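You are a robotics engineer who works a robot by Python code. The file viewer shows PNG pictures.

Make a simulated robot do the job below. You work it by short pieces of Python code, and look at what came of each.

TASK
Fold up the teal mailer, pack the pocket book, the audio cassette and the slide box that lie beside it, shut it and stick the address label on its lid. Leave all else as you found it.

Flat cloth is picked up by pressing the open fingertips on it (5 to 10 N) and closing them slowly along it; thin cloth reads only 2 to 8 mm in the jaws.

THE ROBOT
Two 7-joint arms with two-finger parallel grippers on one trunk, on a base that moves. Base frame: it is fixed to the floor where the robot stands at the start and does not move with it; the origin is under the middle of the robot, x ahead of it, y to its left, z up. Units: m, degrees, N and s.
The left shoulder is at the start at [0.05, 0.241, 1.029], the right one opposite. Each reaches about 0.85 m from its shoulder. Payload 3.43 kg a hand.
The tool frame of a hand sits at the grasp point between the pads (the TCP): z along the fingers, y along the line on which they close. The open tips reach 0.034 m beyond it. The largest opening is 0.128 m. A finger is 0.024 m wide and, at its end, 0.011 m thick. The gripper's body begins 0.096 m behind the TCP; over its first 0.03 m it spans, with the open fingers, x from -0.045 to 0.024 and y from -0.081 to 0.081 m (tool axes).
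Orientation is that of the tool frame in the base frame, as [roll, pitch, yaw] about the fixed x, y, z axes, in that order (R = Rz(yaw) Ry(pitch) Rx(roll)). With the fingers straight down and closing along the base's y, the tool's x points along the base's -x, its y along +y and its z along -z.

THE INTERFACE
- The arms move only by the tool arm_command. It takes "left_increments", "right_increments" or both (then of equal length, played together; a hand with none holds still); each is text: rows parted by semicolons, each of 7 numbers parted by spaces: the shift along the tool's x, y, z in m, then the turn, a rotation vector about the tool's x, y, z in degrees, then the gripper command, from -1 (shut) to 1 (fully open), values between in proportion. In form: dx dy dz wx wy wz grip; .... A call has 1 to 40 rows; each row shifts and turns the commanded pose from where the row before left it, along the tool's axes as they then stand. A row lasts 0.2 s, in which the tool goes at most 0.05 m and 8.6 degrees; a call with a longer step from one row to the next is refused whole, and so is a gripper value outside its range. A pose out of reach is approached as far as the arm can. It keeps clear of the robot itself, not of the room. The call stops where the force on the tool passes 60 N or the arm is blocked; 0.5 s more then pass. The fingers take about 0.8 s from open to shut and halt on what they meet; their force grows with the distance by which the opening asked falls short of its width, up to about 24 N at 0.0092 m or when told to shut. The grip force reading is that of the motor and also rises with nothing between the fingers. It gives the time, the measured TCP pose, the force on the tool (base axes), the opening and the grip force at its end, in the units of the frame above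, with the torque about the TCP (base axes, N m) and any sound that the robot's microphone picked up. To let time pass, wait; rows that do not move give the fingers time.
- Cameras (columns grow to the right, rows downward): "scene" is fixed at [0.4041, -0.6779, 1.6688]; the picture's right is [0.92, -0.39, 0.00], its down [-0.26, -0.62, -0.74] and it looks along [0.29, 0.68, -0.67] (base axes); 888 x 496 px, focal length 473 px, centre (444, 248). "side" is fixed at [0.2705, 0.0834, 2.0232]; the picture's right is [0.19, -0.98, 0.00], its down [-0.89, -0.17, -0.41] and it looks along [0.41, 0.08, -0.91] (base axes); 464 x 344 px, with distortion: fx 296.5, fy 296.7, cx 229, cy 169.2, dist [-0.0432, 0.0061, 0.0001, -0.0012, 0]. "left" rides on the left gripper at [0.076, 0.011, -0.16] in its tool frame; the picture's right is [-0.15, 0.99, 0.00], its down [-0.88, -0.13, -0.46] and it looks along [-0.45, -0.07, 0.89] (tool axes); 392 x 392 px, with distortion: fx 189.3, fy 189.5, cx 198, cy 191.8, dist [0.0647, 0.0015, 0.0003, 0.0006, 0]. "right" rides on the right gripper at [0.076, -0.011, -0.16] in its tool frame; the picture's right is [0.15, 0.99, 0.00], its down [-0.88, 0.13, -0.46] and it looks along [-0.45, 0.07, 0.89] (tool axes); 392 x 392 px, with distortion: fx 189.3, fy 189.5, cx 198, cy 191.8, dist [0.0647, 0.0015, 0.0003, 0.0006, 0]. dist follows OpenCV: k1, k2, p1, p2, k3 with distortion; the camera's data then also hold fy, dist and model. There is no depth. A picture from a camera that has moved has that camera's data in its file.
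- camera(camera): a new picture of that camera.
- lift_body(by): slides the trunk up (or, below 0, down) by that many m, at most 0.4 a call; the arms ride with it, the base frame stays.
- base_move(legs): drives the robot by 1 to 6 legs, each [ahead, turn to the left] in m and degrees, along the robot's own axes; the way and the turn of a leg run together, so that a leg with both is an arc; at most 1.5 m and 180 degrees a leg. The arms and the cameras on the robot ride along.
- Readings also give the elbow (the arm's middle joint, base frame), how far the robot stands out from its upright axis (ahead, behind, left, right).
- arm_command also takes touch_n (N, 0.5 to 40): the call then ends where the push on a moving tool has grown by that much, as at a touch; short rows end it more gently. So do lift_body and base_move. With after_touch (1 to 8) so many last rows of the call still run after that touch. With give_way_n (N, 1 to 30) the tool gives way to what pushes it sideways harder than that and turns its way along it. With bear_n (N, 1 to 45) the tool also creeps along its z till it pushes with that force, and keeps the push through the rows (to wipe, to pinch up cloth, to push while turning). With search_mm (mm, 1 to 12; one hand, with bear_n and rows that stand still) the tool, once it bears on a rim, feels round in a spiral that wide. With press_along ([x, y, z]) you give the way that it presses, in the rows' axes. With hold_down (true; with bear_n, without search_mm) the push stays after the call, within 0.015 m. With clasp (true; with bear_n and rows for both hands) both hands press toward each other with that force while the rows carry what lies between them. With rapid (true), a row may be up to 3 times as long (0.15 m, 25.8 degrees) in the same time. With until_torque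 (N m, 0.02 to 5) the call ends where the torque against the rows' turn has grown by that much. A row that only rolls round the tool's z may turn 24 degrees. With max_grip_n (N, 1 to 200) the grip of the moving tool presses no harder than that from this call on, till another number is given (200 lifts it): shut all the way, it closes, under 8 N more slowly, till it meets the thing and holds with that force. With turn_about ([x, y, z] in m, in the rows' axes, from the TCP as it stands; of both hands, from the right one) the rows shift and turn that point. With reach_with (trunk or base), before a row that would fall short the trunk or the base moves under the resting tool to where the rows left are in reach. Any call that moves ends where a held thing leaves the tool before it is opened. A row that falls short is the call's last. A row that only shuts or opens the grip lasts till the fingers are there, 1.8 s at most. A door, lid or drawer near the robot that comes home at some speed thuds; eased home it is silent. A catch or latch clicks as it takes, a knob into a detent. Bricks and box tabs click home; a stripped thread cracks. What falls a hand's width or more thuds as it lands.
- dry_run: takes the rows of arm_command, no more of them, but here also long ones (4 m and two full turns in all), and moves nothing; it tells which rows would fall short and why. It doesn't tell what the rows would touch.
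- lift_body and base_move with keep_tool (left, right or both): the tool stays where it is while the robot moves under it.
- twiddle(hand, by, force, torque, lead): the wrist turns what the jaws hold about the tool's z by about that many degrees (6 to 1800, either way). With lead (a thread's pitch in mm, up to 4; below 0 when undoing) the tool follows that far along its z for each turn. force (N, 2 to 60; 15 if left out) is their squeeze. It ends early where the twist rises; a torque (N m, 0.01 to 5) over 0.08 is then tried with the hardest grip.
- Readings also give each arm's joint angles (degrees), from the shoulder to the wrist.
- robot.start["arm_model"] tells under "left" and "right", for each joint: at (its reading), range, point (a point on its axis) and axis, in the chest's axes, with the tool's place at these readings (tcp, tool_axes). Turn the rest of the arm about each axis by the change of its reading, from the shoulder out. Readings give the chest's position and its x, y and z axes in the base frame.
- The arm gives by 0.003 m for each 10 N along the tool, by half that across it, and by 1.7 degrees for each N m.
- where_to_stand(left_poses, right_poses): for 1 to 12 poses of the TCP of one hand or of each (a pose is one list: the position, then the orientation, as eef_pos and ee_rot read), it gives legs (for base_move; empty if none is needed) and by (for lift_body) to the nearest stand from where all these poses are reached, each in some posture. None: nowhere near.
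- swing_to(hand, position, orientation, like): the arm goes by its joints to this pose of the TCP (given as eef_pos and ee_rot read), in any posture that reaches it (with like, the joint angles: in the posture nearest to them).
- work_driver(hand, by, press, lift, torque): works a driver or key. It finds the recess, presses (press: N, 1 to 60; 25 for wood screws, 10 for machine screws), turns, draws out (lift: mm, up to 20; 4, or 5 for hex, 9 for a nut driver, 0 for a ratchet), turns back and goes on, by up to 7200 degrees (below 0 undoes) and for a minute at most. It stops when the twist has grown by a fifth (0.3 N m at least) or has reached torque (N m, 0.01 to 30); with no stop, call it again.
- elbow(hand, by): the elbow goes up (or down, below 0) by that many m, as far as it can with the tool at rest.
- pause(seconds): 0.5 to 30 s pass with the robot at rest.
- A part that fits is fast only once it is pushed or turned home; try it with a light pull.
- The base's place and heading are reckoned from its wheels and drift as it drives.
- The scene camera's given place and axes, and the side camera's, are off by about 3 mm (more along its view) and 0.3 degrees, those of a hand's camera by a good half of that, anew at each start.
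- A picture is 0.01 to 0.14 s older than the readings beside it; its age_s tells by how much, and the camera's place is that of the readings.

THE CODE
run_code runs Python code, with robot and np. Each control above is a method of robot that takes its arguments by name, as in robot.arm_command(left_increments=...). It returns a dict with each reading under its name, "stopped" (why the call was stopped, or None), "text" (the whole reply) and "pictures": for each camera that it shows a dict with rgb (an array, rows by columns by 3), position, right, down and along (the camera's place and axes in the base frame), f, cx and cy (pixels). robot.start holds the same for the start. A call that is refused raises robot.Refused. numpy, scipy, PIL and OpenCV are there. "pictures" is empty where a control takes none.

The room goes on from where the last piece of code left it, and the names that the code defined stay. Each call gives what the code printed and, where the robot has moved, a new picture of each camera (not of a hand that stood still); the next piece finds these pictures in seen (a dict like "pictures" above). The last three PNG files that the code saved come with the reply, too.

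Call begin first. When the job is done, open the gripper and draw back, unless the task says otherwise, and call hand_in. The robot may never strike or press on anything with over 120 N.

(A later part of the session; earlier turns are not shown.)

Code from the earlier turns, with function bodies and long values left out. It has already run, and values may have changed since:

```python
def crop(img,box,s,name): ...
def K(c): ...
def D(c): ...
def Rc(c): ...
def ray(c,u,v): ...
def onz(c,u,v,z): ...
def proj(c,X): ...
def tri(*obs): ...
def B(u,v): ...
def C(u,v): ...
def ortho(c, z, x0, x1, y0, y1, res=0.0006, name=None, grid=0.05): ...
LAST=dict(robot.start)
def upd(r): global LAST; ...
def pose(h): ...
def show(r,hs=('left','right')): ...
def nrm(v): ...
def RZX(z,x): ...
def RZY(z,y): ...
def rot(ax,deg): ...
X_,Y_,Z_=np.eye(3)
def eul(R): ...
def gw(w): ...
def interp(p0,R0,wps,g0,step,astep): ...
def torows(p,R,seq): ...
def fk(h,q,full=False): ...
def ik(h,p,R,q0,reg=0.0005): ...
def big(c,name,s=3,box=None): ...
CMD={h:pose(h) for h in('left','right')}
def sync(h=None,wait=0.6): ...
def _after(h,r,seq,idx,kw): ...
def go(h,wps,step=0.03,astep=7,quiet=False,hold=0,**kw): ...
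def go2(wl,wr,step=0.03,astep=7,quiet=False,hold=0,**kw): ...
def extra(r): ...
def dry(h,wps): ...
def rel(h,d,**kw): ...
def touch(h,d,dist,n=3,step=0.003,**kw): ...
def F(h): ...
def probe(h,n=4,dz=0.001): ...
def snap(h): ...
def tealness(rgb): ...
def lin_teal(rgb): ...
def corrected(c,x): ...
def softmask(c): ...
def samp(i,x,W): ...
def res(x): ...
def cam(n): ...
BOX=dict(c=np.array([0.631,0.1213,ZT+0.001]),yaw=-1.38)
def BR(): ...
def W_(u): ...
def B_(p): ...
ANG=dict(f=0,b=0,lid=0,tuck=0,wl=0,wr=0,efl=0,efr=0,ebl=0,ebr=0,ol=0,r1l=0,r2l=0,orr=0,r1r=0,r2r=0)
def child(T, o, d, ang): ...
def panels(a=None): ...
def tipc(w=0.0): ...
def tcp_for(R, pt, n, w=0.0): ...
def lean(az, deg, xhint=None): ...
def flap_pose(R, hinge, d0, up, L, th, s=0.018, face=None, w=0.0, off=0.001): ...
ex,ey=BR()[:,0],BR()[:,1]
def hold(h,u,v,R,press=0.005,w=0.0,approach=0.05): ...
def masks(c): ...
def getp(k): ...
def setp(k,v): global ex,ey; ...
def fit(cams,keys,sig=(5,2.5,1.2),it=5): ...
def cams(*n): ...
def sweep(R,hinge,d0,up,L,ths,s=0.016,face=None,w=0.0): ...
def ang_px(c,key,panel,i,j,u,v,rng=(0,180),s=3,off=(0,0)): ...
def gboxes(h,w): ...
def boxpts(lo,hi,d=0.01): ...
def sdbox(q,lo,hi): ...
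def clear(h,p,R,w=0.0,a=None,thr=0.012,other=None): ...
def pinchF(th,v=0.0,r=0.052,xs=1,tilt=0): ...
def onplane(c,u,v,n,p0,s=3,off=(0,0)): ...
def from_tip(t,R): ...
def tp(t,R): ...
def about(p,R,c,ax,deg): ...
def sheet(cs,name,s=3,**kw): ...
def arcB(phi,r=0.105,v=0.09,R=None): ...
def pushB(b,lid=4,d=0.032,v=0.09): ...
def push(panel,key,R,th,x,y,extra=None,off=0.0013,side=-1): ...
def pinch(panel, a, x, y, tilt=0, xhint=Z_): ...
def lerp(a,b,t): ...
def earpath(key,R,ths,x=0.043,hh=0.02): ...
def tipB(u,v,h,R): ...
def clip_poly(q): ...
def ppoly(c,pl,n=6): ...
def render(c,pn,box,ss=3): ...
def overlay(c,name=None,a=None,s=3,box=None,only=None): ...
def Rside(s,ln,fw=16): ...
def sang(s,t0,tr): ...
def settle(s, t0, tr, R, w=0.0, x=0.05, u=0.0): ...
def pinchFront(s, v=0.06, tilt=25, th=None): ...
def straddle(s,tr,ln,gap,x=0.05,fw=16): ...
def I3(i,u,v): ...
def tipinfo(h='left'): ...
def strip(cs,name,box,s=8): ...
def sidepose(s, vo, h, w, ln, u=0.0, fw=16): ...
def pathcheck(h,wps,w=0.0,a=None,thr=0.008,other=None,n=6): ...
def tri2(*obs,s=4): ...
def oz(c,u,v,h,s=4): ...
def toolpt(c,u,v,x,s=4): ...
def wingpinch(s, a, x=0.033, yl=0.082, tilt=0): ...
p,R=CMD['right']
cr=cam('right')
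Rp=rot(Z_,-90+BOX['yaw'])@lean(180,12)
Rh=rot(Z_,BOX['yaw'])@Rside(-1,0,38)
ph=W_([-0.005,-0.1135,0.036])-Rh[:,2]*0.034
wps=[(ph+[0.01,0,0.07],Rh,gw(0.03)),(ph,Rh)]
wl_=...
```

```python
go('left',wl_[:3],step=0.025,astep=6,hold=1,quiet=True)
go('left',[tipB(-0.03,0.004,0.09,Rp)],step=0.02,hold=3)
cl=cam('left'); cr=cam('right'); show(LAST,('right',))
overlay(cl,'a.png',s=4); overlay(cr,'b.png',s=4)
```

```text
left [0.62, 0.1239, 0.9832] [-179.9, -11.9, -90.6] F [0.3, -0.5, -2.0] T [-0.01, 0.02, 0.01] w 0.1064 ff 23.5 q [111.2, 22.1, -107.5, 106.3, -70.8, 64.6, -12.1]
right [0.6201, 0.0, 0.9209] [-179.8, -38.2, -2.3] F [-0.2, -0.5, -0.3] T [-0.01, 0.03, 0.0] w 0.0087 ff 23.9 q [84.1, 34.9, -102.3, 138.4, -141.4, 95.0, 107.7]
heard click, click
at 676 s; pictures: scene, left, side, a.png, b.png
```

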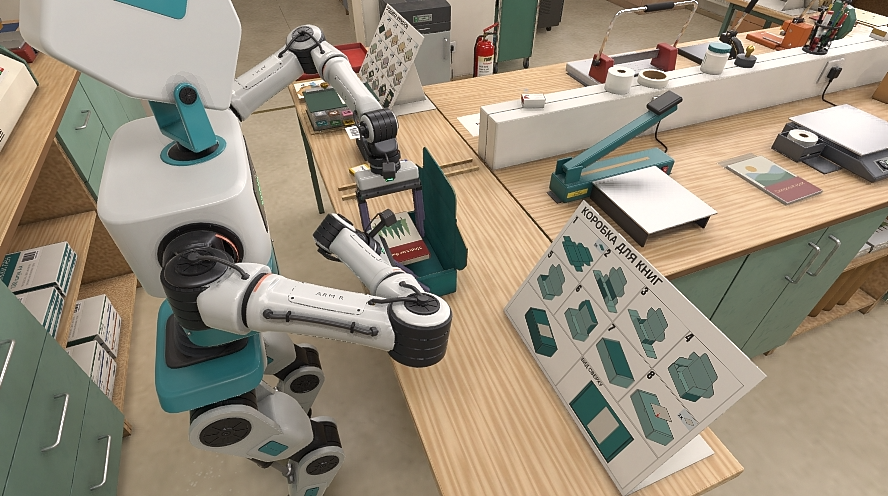

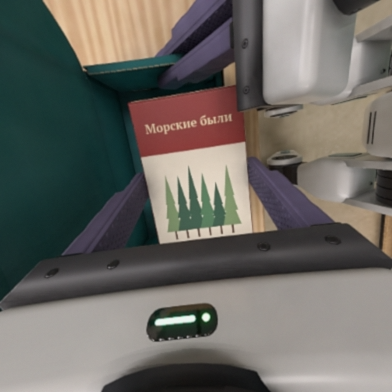

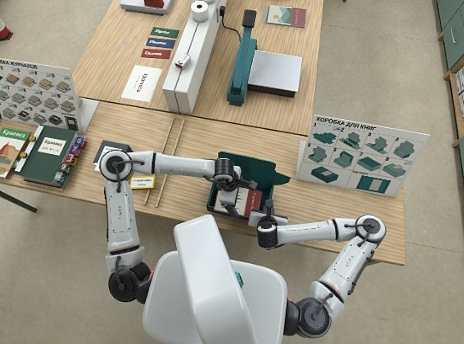

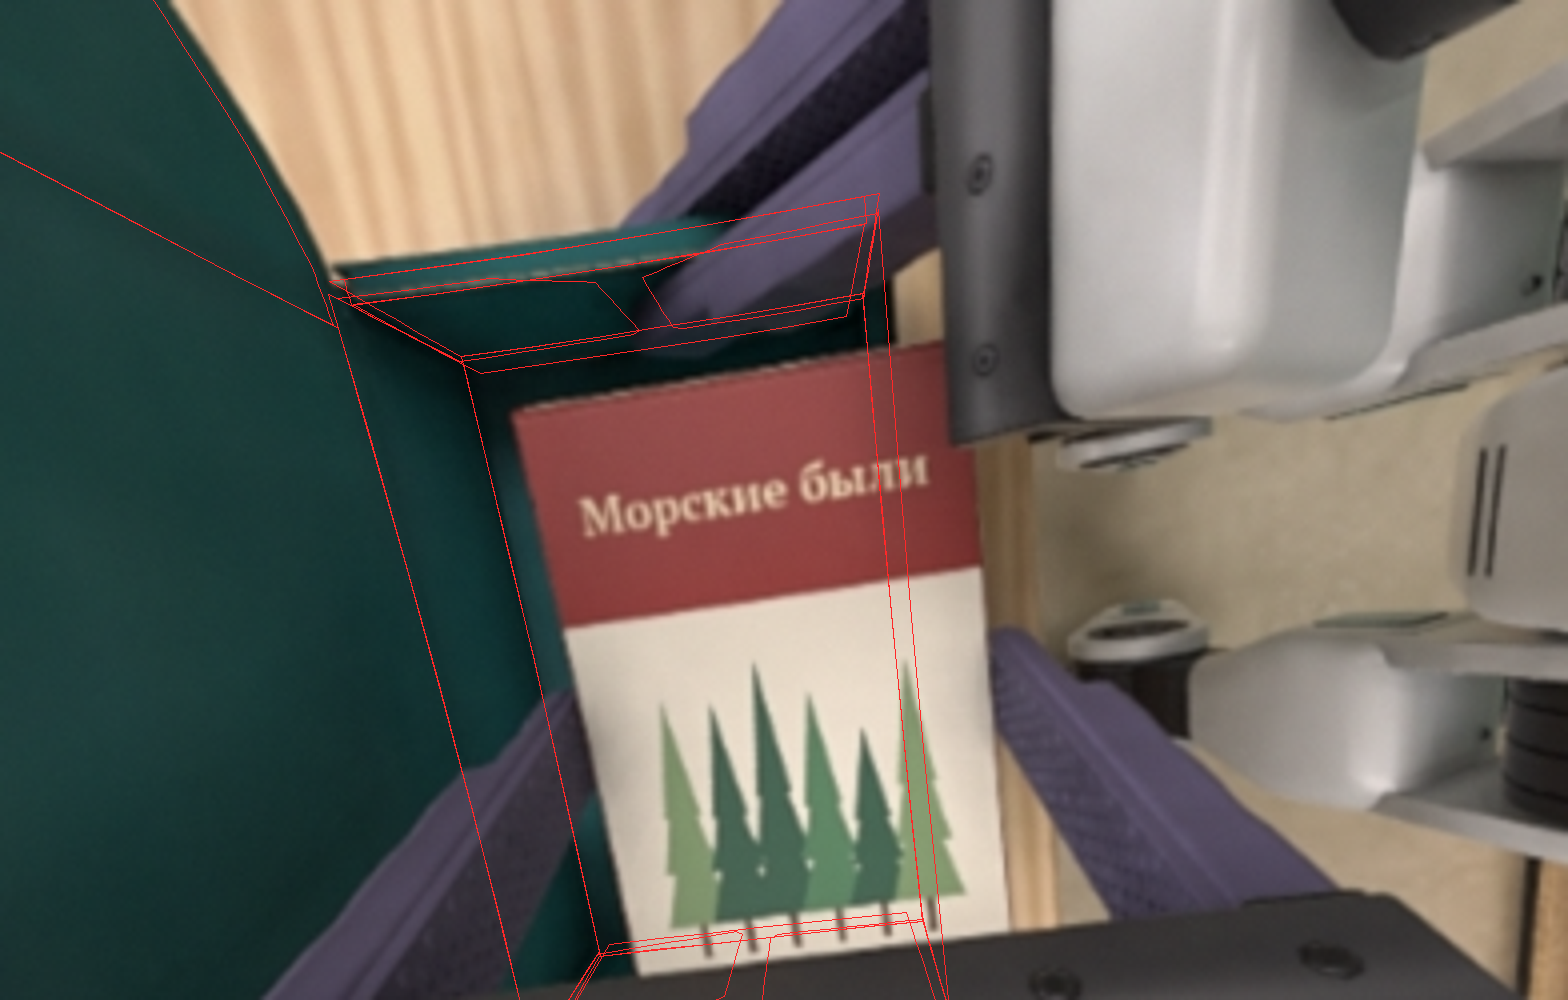

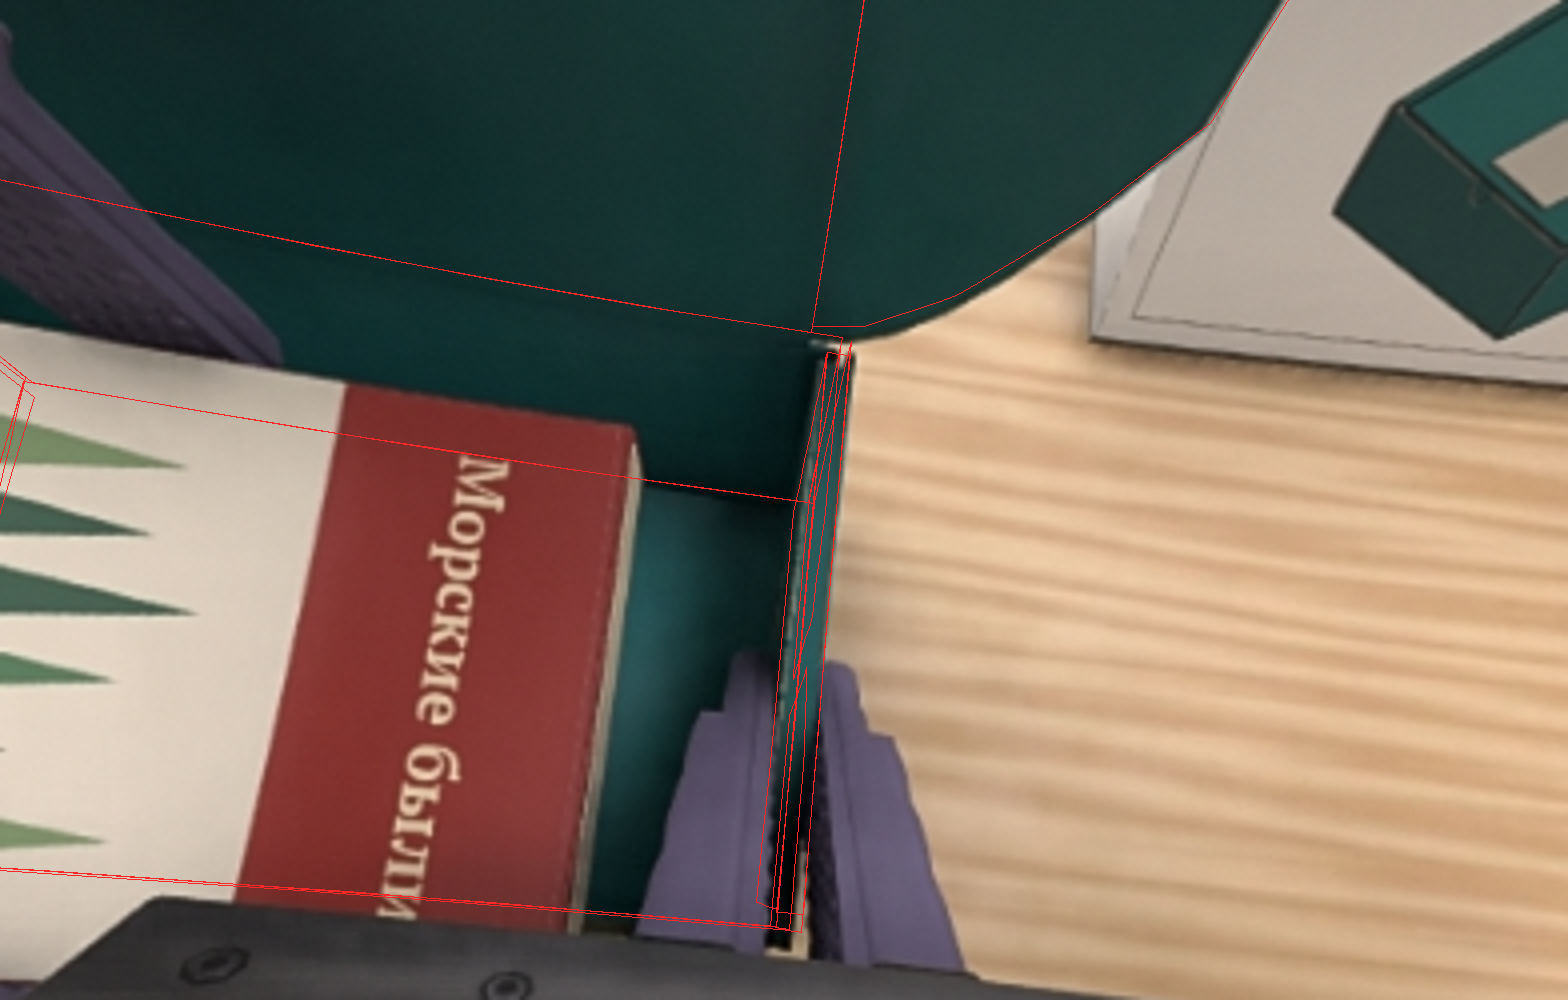

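```python
LAST.pop('heard',None)
go('left',[tipB(0.0,0.003,0.088,Rp)],step=0.006,hold=2); tipinfo()
go('left',[tipB(0.0,0.002,0.04,Rp)],step=0.004,touch_n=5,hold=2); tipinfo()
cl=cam('left'); cr=cam('right'); tipinfo('right')
overlay(cl,'a.png',s=4,only=['floor','f','b']); overlay(cr,'b.png',s=4,only=['floor','f','b'])
```

```text
left [0.651, 0.1223, 0.9804] [-179.9, -11.9, -90.6] F [0.3, 0.4, -1.8] T [-0.03, 0.01, 0.0] w 0.1064 ff 24.5 q [109.2, 20.7, -107.1, 99.3, -70.0, 66.3, -17.5]
w 0.1064 tips [-53.4   1.9  86.3] [53.   2.8 86.5] F [0.3, 0.4, -1.8] T [-0.03, 0.01, 0.0] ff 24.5
left [0.6507, 0.1227, 0.9323] [-179.9, -11.9, -90.6] F [0.0, -0.5, -1.5] T [0.01, -0.02, -0.01] w 0.1064 ff 24.2 q [105.0, 19.6, -110.9, 99.5, -74.7, 61.2, -16.4]
w 0.1064 tips [-53.7   2.3  38.2] [52.7  3.2 38.4] F [0.0, -0.5, -1.5] T [0.01, -0.02, -0.01] ff 24.2
w 0.0087 tips [  -8.1 -118.2   33.5] [  -7.9 -109.5   33.5] F [-0.3, 0.1, -0.6] T [-0.08, -0.02, -0.01] ff 24.5
at 681 s; pictures: scene, left, side, a.png, b.png
```

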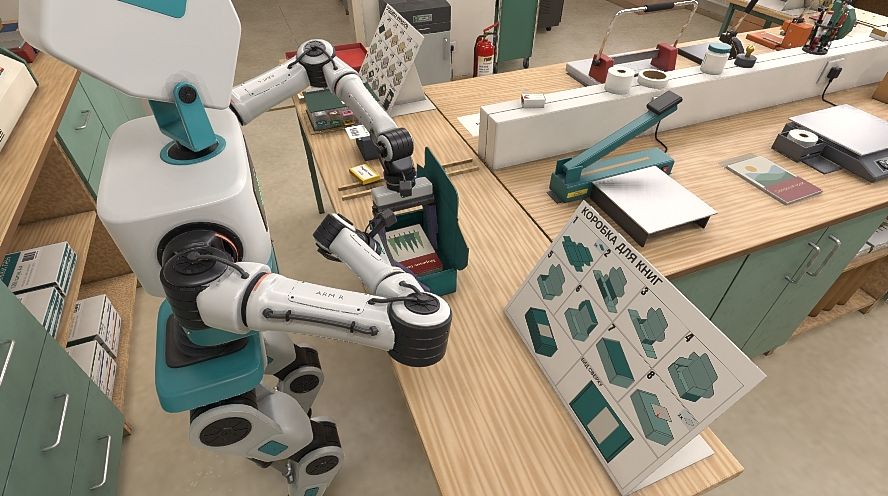

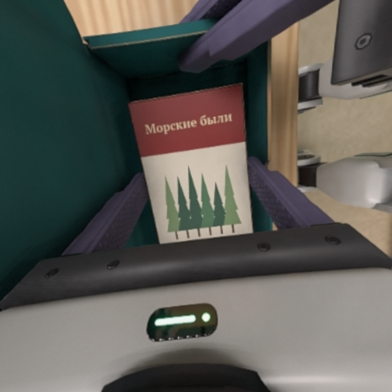

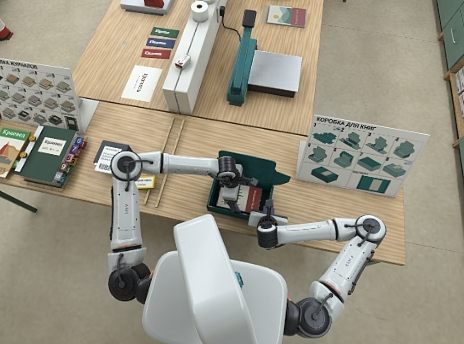

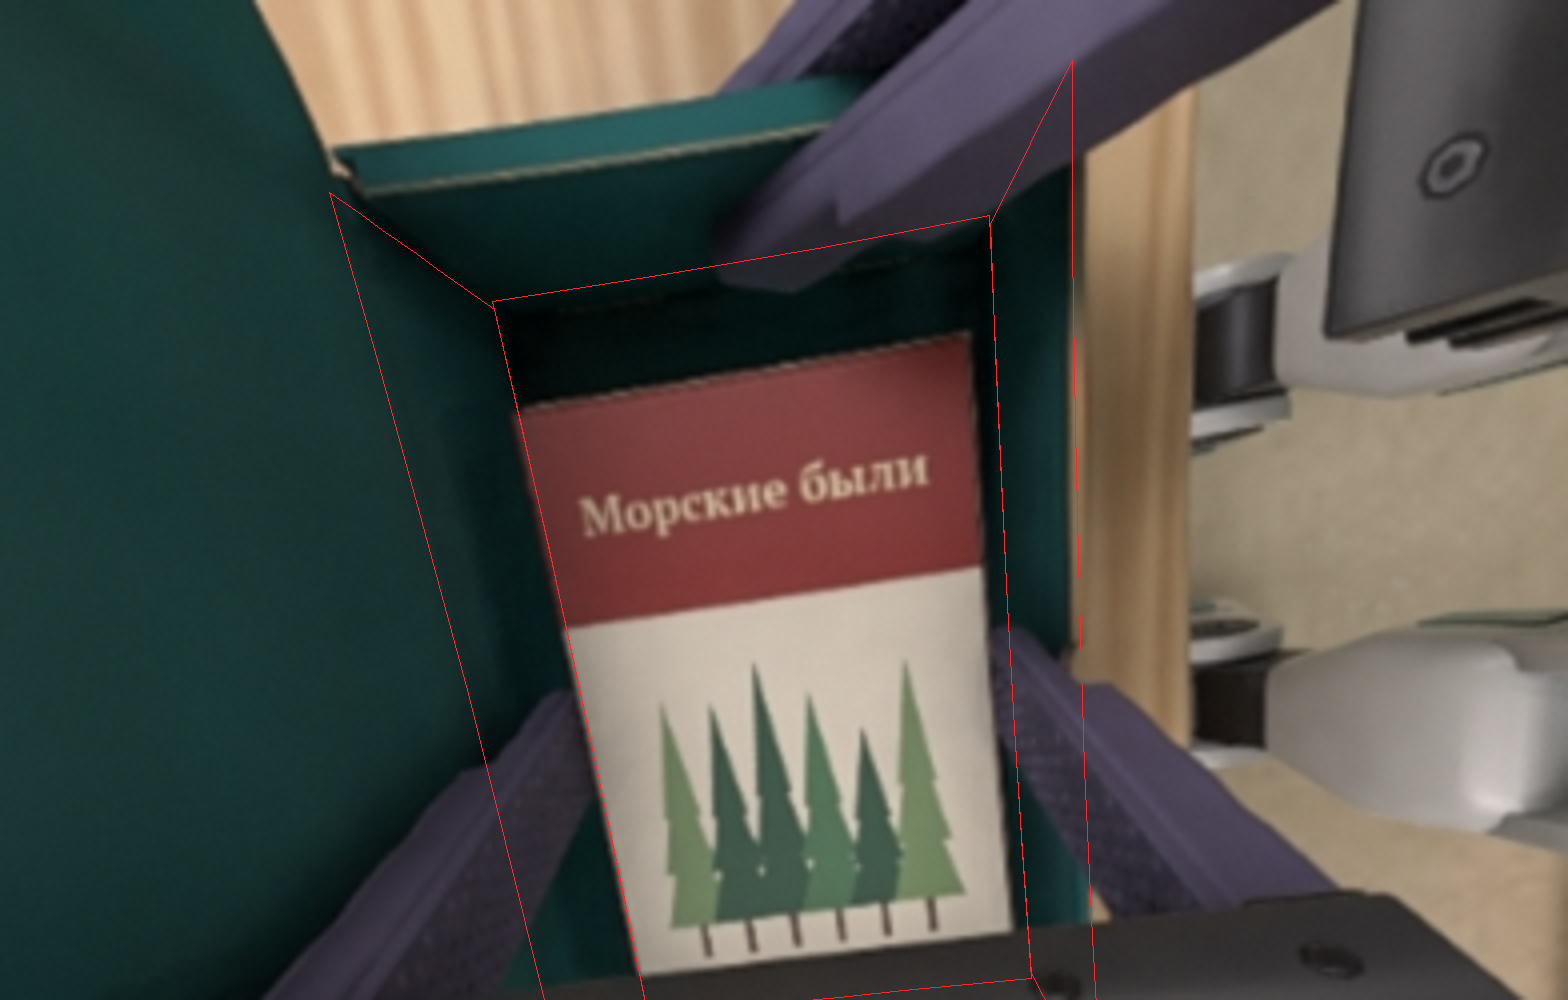

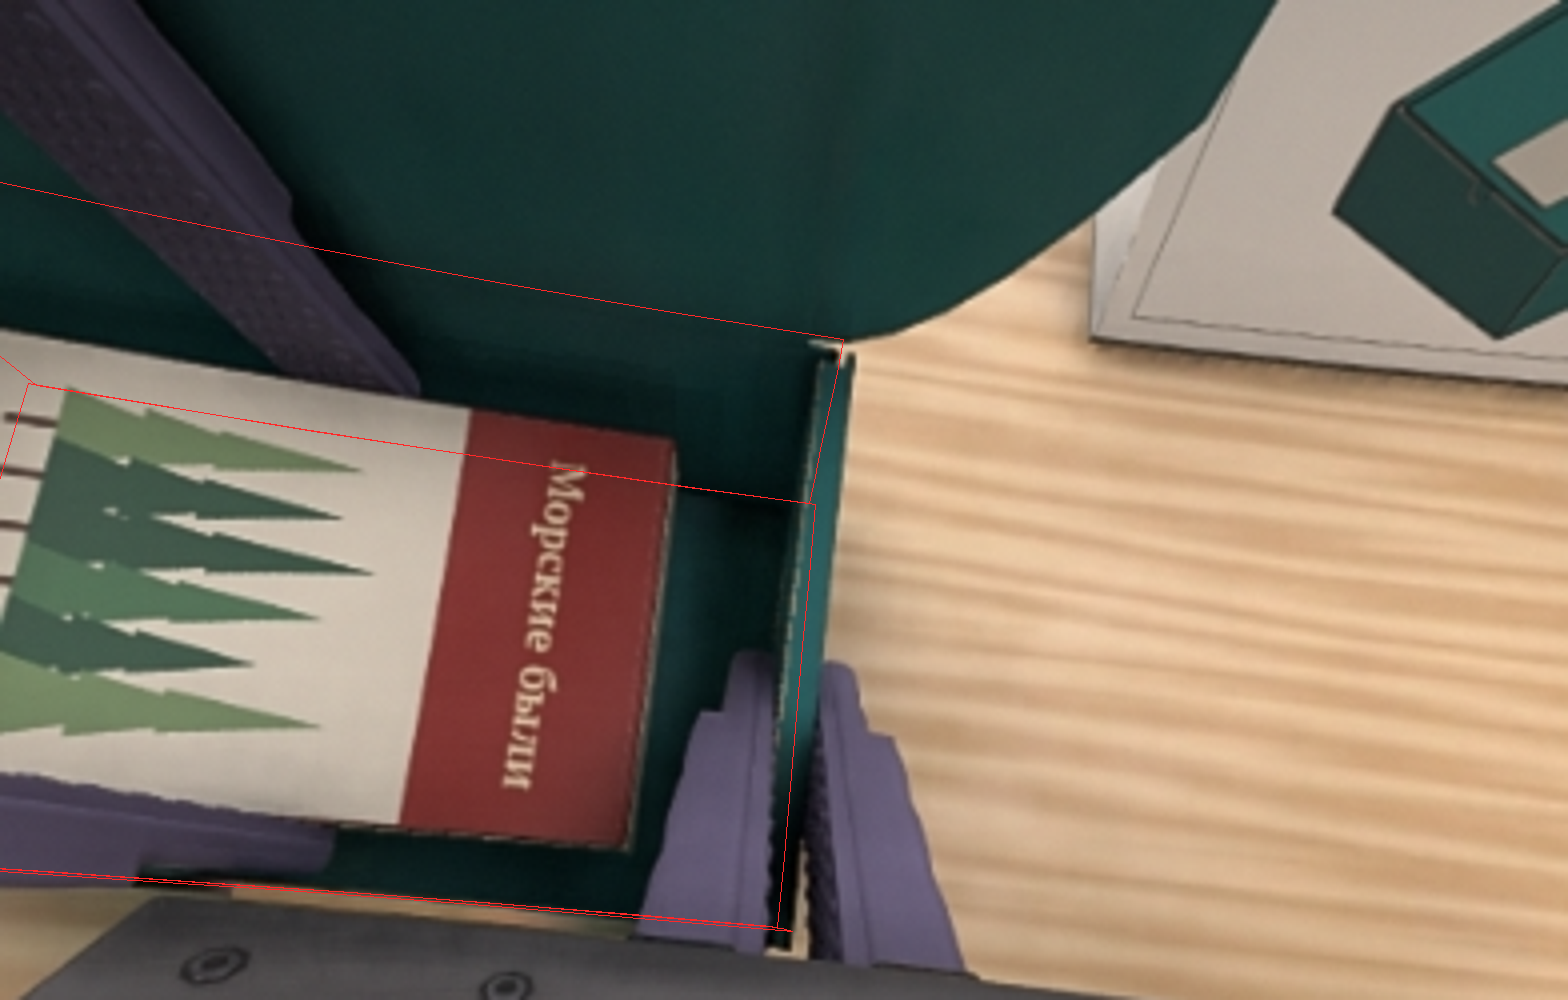

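```python
go('left',[tipB(0.004,0.001,0.036,Rp)],step=0.002,hold=2,quiet=True); tipinfo()
r=go('left',[tipB(0.004,0.001,0.018,Rp)],step=0.002,touch_n=6,hold=2); tipinfo(); tipinfo('right')
cl=cam('left'); cr=cam('right')
overlay(cl,'a.png',s=4,only=['floor','f','b']); overlay(cr,'b.png',s=4,only=['floor','f','b'])
```

```text
w 0.1064 tips [-49.2   1.   33.1] [57.2  1.6 33.7] F [-0.8, 0.0, 0.1] T [0.0, -0.1, -0.04] ff 24.2
left [0.6553, 0.1205, 0.9118] [-179.8, -11.8, -90.6] F [-0.7, 0.2, -0.6] T [0.01, -0.09, -0.06] w 0.1064 ff 24.6 q [102.6, 18.6, -112.1, 97.9, -76.7, 59.5, -16.7]
w 0.1064 tips [-49.    0.2  17.6] [57.4  1.1 18. ] F [-0.7, 0.2, -0.6] T [0.01, -0.09, -0.06] ff 24.6
w 0.0087 tips [  -8.  -117.6   34. ] [  -7.8 -108.9   34. ] F [0.8, -0.5, 1.0] T [-0.04, -0.01, -0.11] ff 23.7
at 685 s; pictures: scene, left, side, a.png, b.png
```

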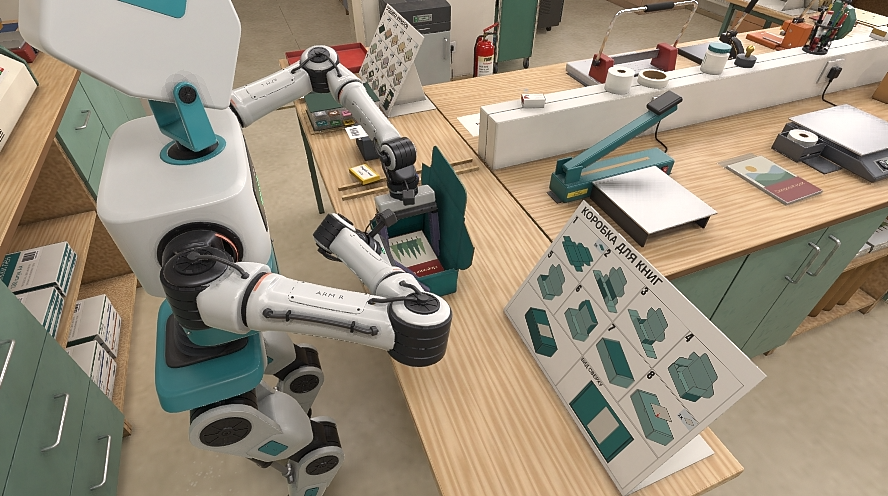

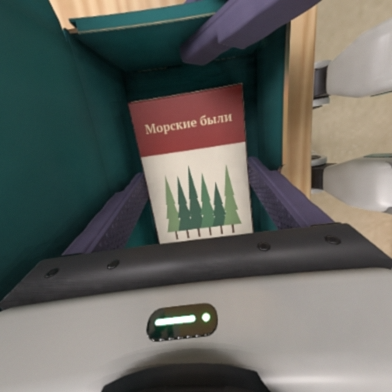

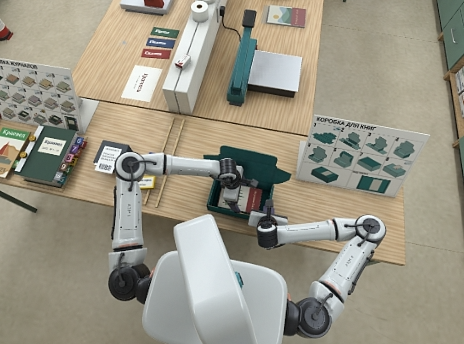

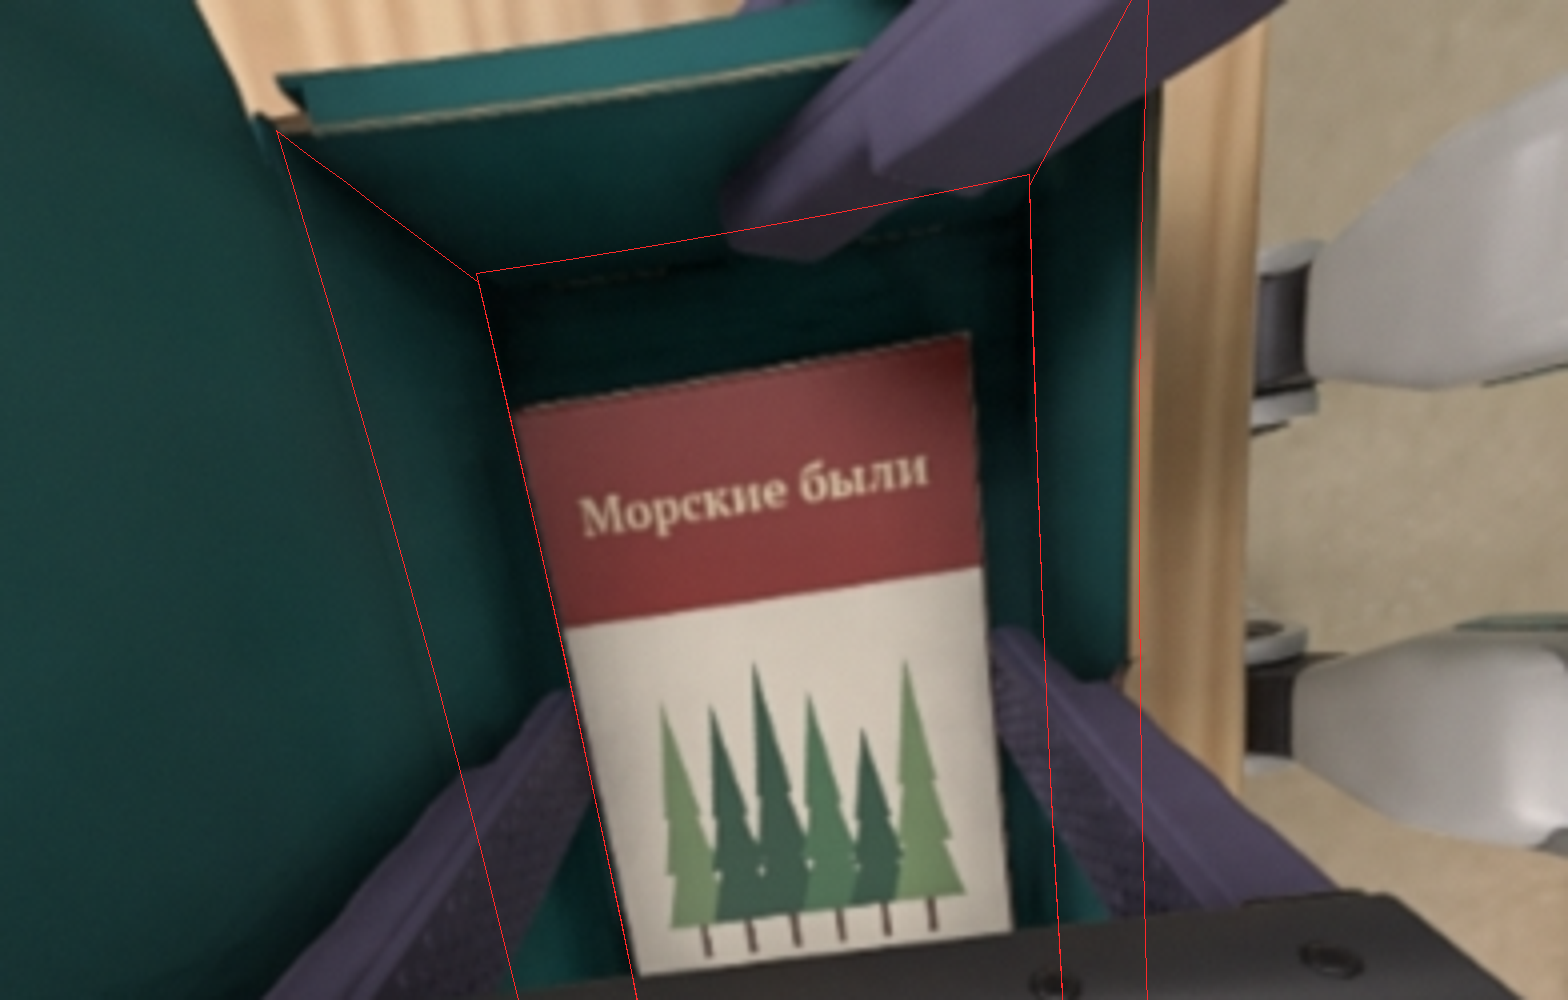

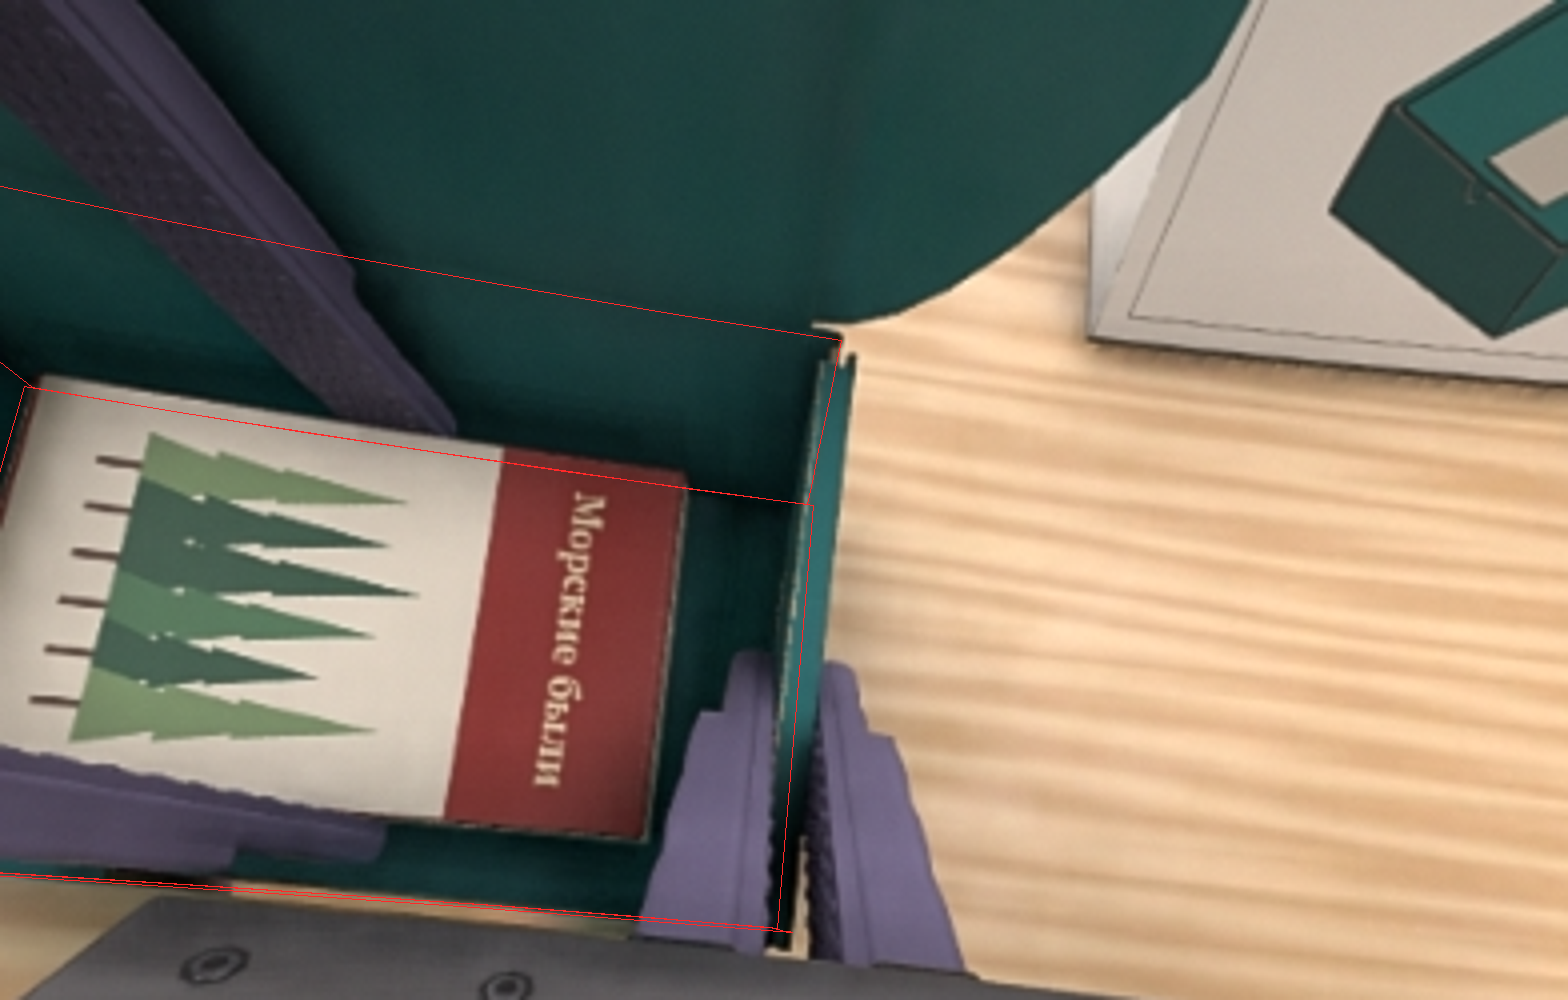

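```python
go('left',[tipB(0.0025,0.001,0.014,Rp)],step=0.002,hold=1,quiet=True); tipinfo()
r=go('left',[tipB(0.0025,0.001,-0.001,Rp)],step=0.0015,touch_n=4,hold=1); tipinfo(); tipinfo('right')
```

```text
w 0.1064 tips [-50.8  -0.3  13.7] [55.6  0.6 13.9] F [0.4, 0.2, 0.3] T [0.04, 0.03, -0.02] ff 23.7
left [0.654, 0.12, 0.9016] [-180.0, -11.6, -90.6] F [-0.1, -0.3, -2.9] T [0.02, 0.0, -0.01] w 0.1064 ff 23.9 q [101.6, 18.4, -112.6, 97.9, -77.6, 58.7, -16.4]
STOPPED stopped in row 6 (left hand): the force on the tool changed by as much as was asked; the commanded pose now lies on the row's line, as far along as the tool got
w 0.1064 tips [-50.4  -0.1   7.6] [56.   0.7  7.6] F [-0.1, -0.3, -2.9] T [0.02, 0.0, -0.01] ff 23.9
w 0.0087 tips [  -7.8 -117.5   33.5] [  -7.6 -108.8   33.6] F [-0.4, 0.1, 0.3] T [0.05, 0.03, 0.06] ff 24.1
at 687 s; pictures: scene, left, side
```

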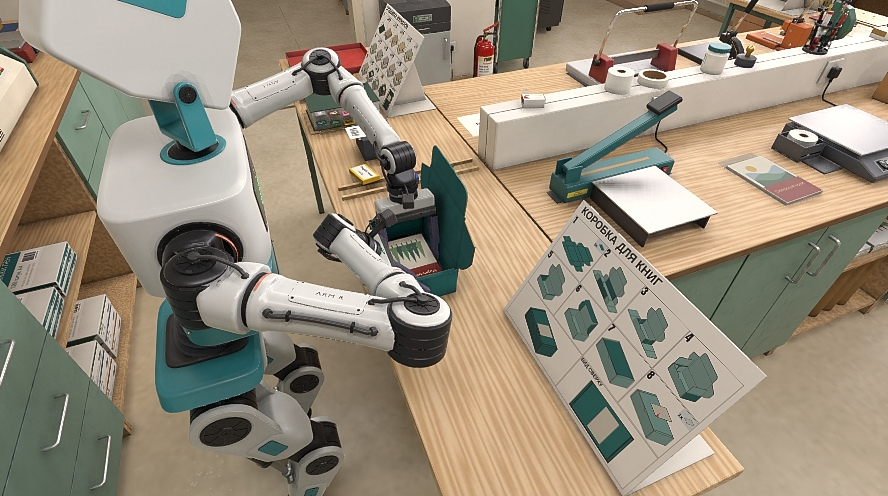

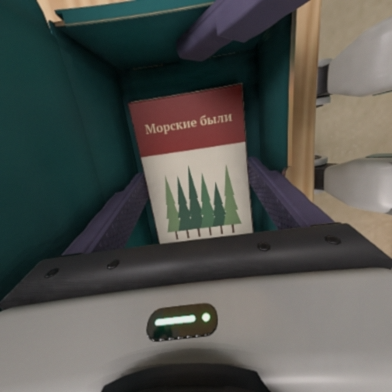

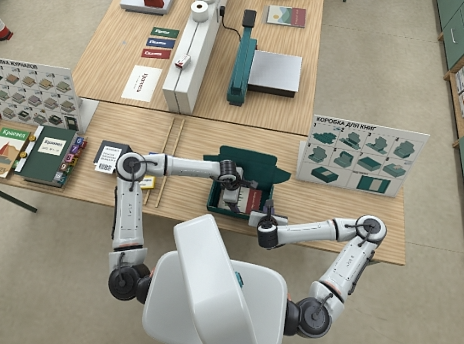

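```python
sync('left',wait=0.5); p,R=CMD['left']
go('left',[(p-[0,0,0.001],R)],hold=1,quiet=True); tipinfo()
p,R=CMD['left']
go('left',[(p,R,gw(0.1115))],hold=4,quiet=True); tipinfo()
go('left',[(p+[0,0,0.016],R)],step=0.003,hold=1,quiet=True); tipinfo()
c0=cam('left')
go('left',[(p+[0,0,0.020],R,gw(0.085))],hold=3,quiet=True); tipinfo()
go('left',[(p+[-0.005,0,0.04],R),(p+[-0.012,0,0.08],R),(p+[-0.035,0.01,0.095],R)],step=0.012,hold=2); tipinfo('right')
cl=cam('left'); cr=cam('right')
overlay(cl,'a.png',s=4,only=['floor','f','b']); overlay(cr,'b.png',s=4,only=['floor','f','b','lid','wr'])
```

```text
w 0.1064 tips [-50.4  -0.3   7.5] [56.   0.6  7.7] F [1.0, 0.0, -3.4] T [-0.01, -0.03, -0.06] ff 23.4
w 0.1112 tips [-54.6   0.4   8.1] [56.6  0.7  8.5] F [-2.3, -1.7, 0.2] T [-0.03, -0.04, -0.02] ff 0.2
w 0.1117 tips [-53.9   0.2  24. ] [57.8  0.5 24. ] F [0.1, 0.7, 0.3] T [-0.02, -0.01, -0.03] ff 0.0
w 0.0857 tips [-40.4  -0.9  29. ] [45.3 -0.7 29.2] F [-0.5, -0.1, 0.2] T [0.01, 0.03, 0.0] ff 0.1
left [0.6185, 0.1323, 0.9973] [-179.9, -11.7, -90.9] F [-0.8, 0.1, 0.0] T [0.03, -0.01, -0.05] w 0.0857 ff 0.0 q [111.4, 24.0, -105.3, 107.0, -70.3, 67.2, -12.9]
w 0.0087 tips [  -7.9 -118.    32.6] [  -7.7 -109.3   32.6] F [-0.1, -0.1, -0.1] T [-0.02, -0.08, -0.03] ff 23.7
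at 695 s; pictures: scene, left, side, a.png, b.png
```

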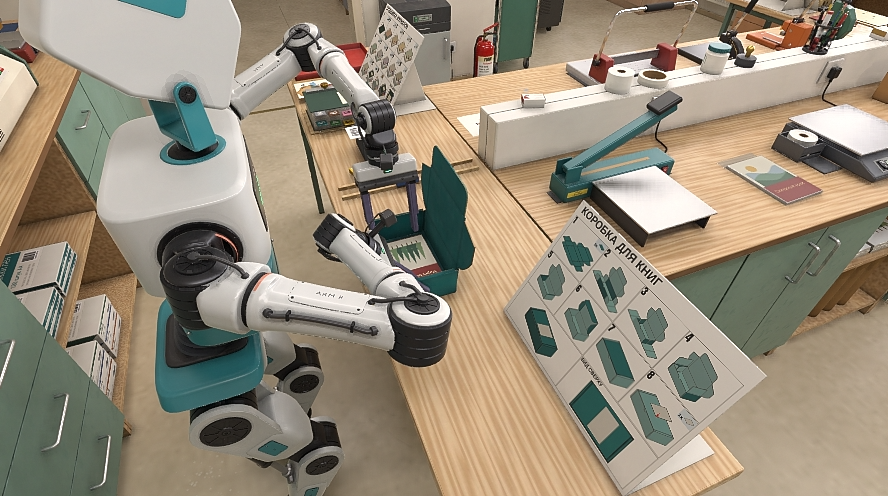

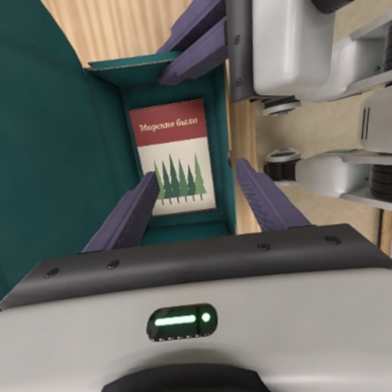

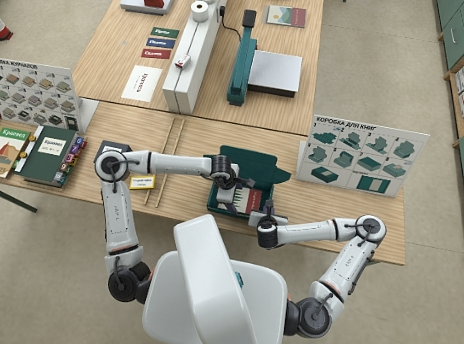

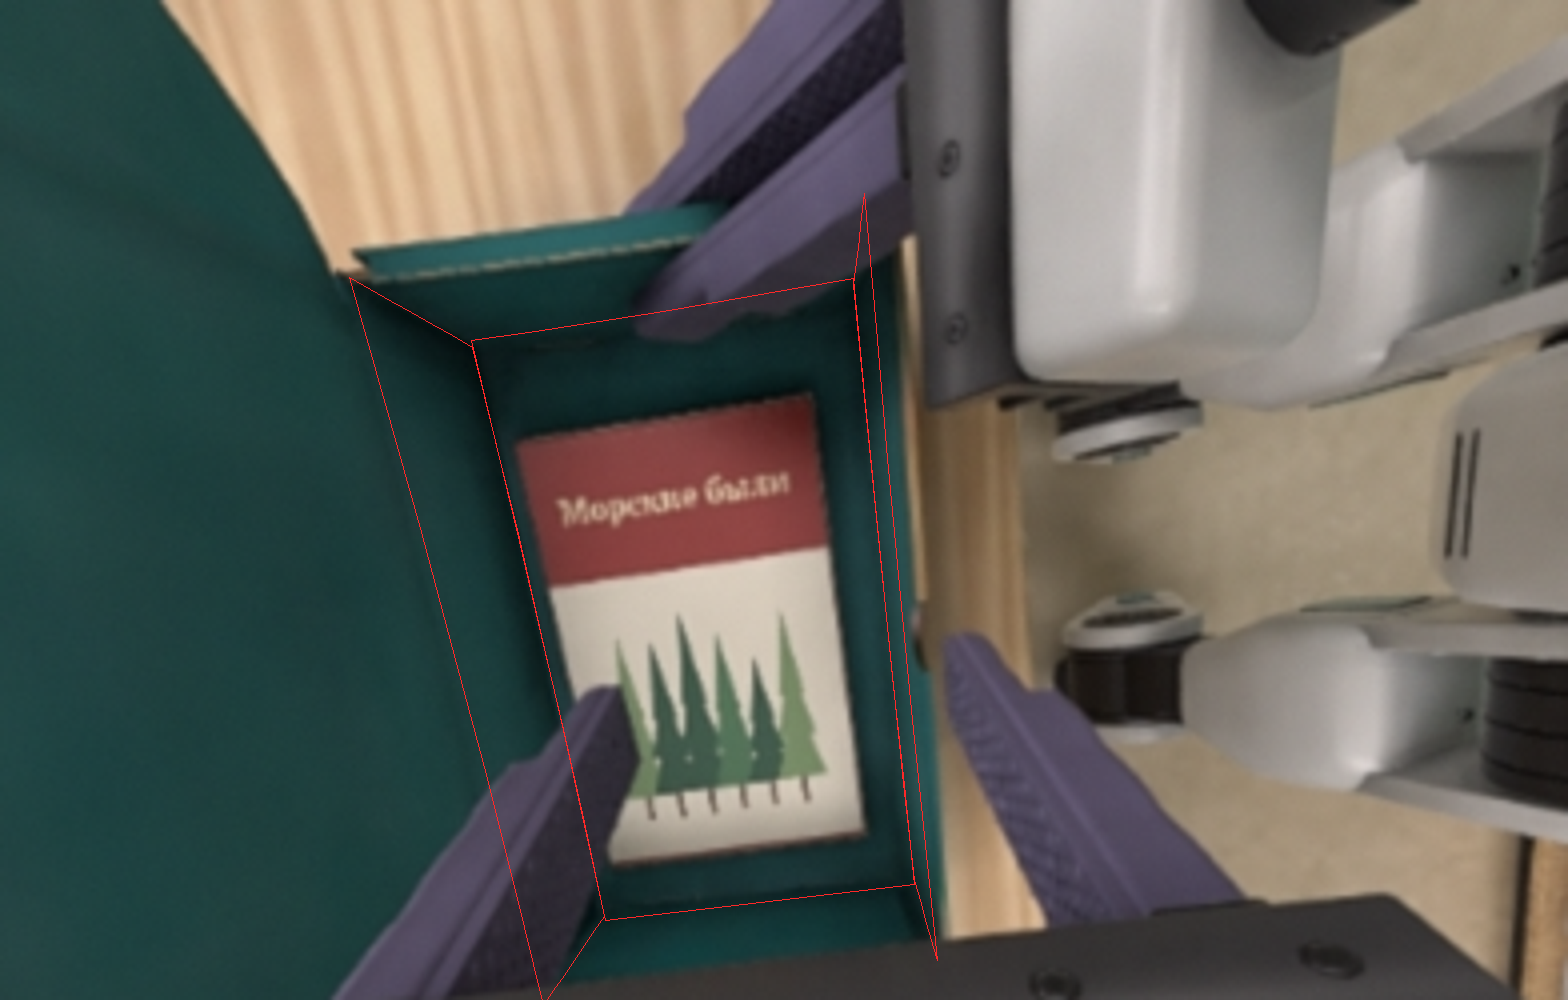

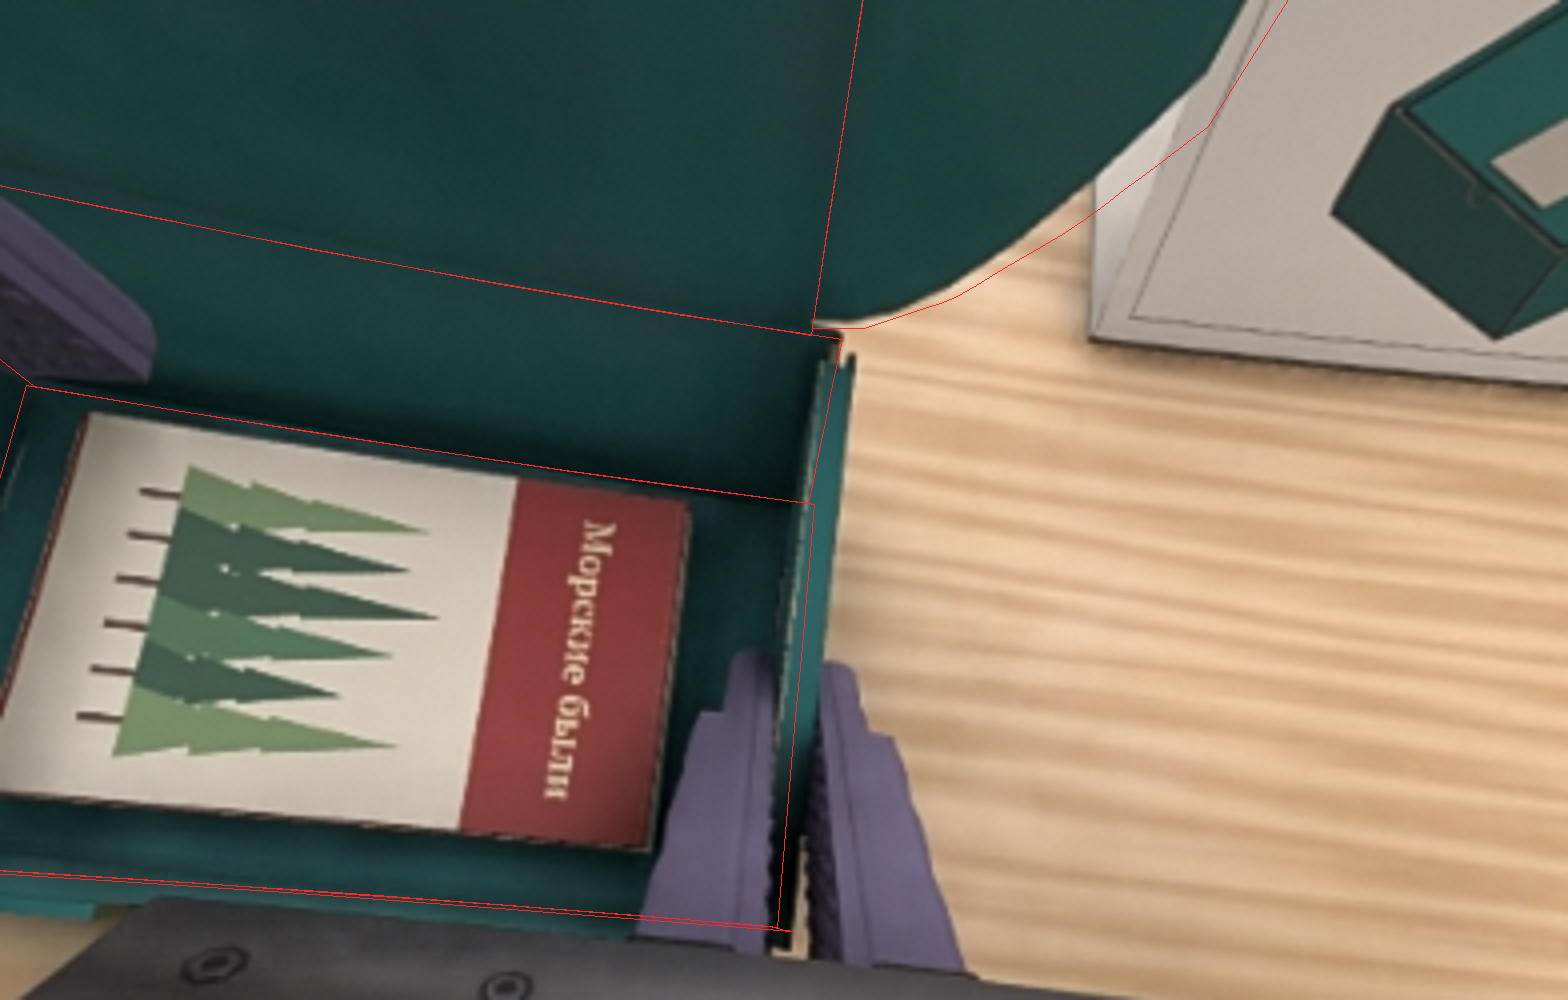

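```python
p,R=CMD['right']
go('right',[(p,R,gw(0.024))],hold=3,quiet=True)
go('right',[(p+[0.0,0,0.075],R),(np.array([0.60,-0.10,1.02]),rot(Z_,50)@lean(180,20))],hold=1)
sync('left',wait=0.5)
Rc=RZX([0,0,-1],-ey)
wps=[(np.array([0.62,0.36,1.0]),Rc),(np.array([0.753,0.483,0.955]),Rc,gw(0.09))]
print(pathcheck('left',wps,0.09,thr=0.012))
go('left',wps,hold=3)
cF=cam('left'); big(cF,'a.png',4,(0,0,392,260))
cr=cam('right'); overlay(cr,'b.png',s=4)
```

```text
> heard: click, click
right [0.5987, -0.1013, 1.0193] [-179.8, -20.1, 50.1] F [0.7, -0.5, 0.0] T [-0.01, 0.02, -0.04] w 0.0242 ff 0.1 q [95.3, 71.6, -83.2, 131.6, -84.4, 77.9, 10.7]
{}
left [0.7526, 0.4813, 0.9533] [180.0, -0.3, -90.9] F [0.0, 0.0, 0.9] T [-0.02, 0.0, -0.02] w 0.0907 ff 0.1 q [107.0, 50.6, -116.1, 78.2, -76.4, 79.9, -67.0]
Traceback (most recent call last):
  File "code116", line 9, in <module>
    cF=cam('left'); big(cF,'a.png',4,(0,0,392,260))
  File "code19", line 3, in cam
    def cam(n): return corrected(robot.camera(camera=n)['pictures'][n],CORR[n])
                       ~~~~~~~~~^^^^^^^^^^^^^^^^^^^^^^^^^^^^^^^^^^^^^^^^^^^^^^^
  File "code17", line 9, in corrected
    c=dict(c); R=Rc(c); dR=Rot.from_rotvec(x[3:]).as_matrix()
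                 ~~^^^
TypeError: 'numpy.ndarray' object is not callable
at 703 s; pictures: scene, right, left, side
```

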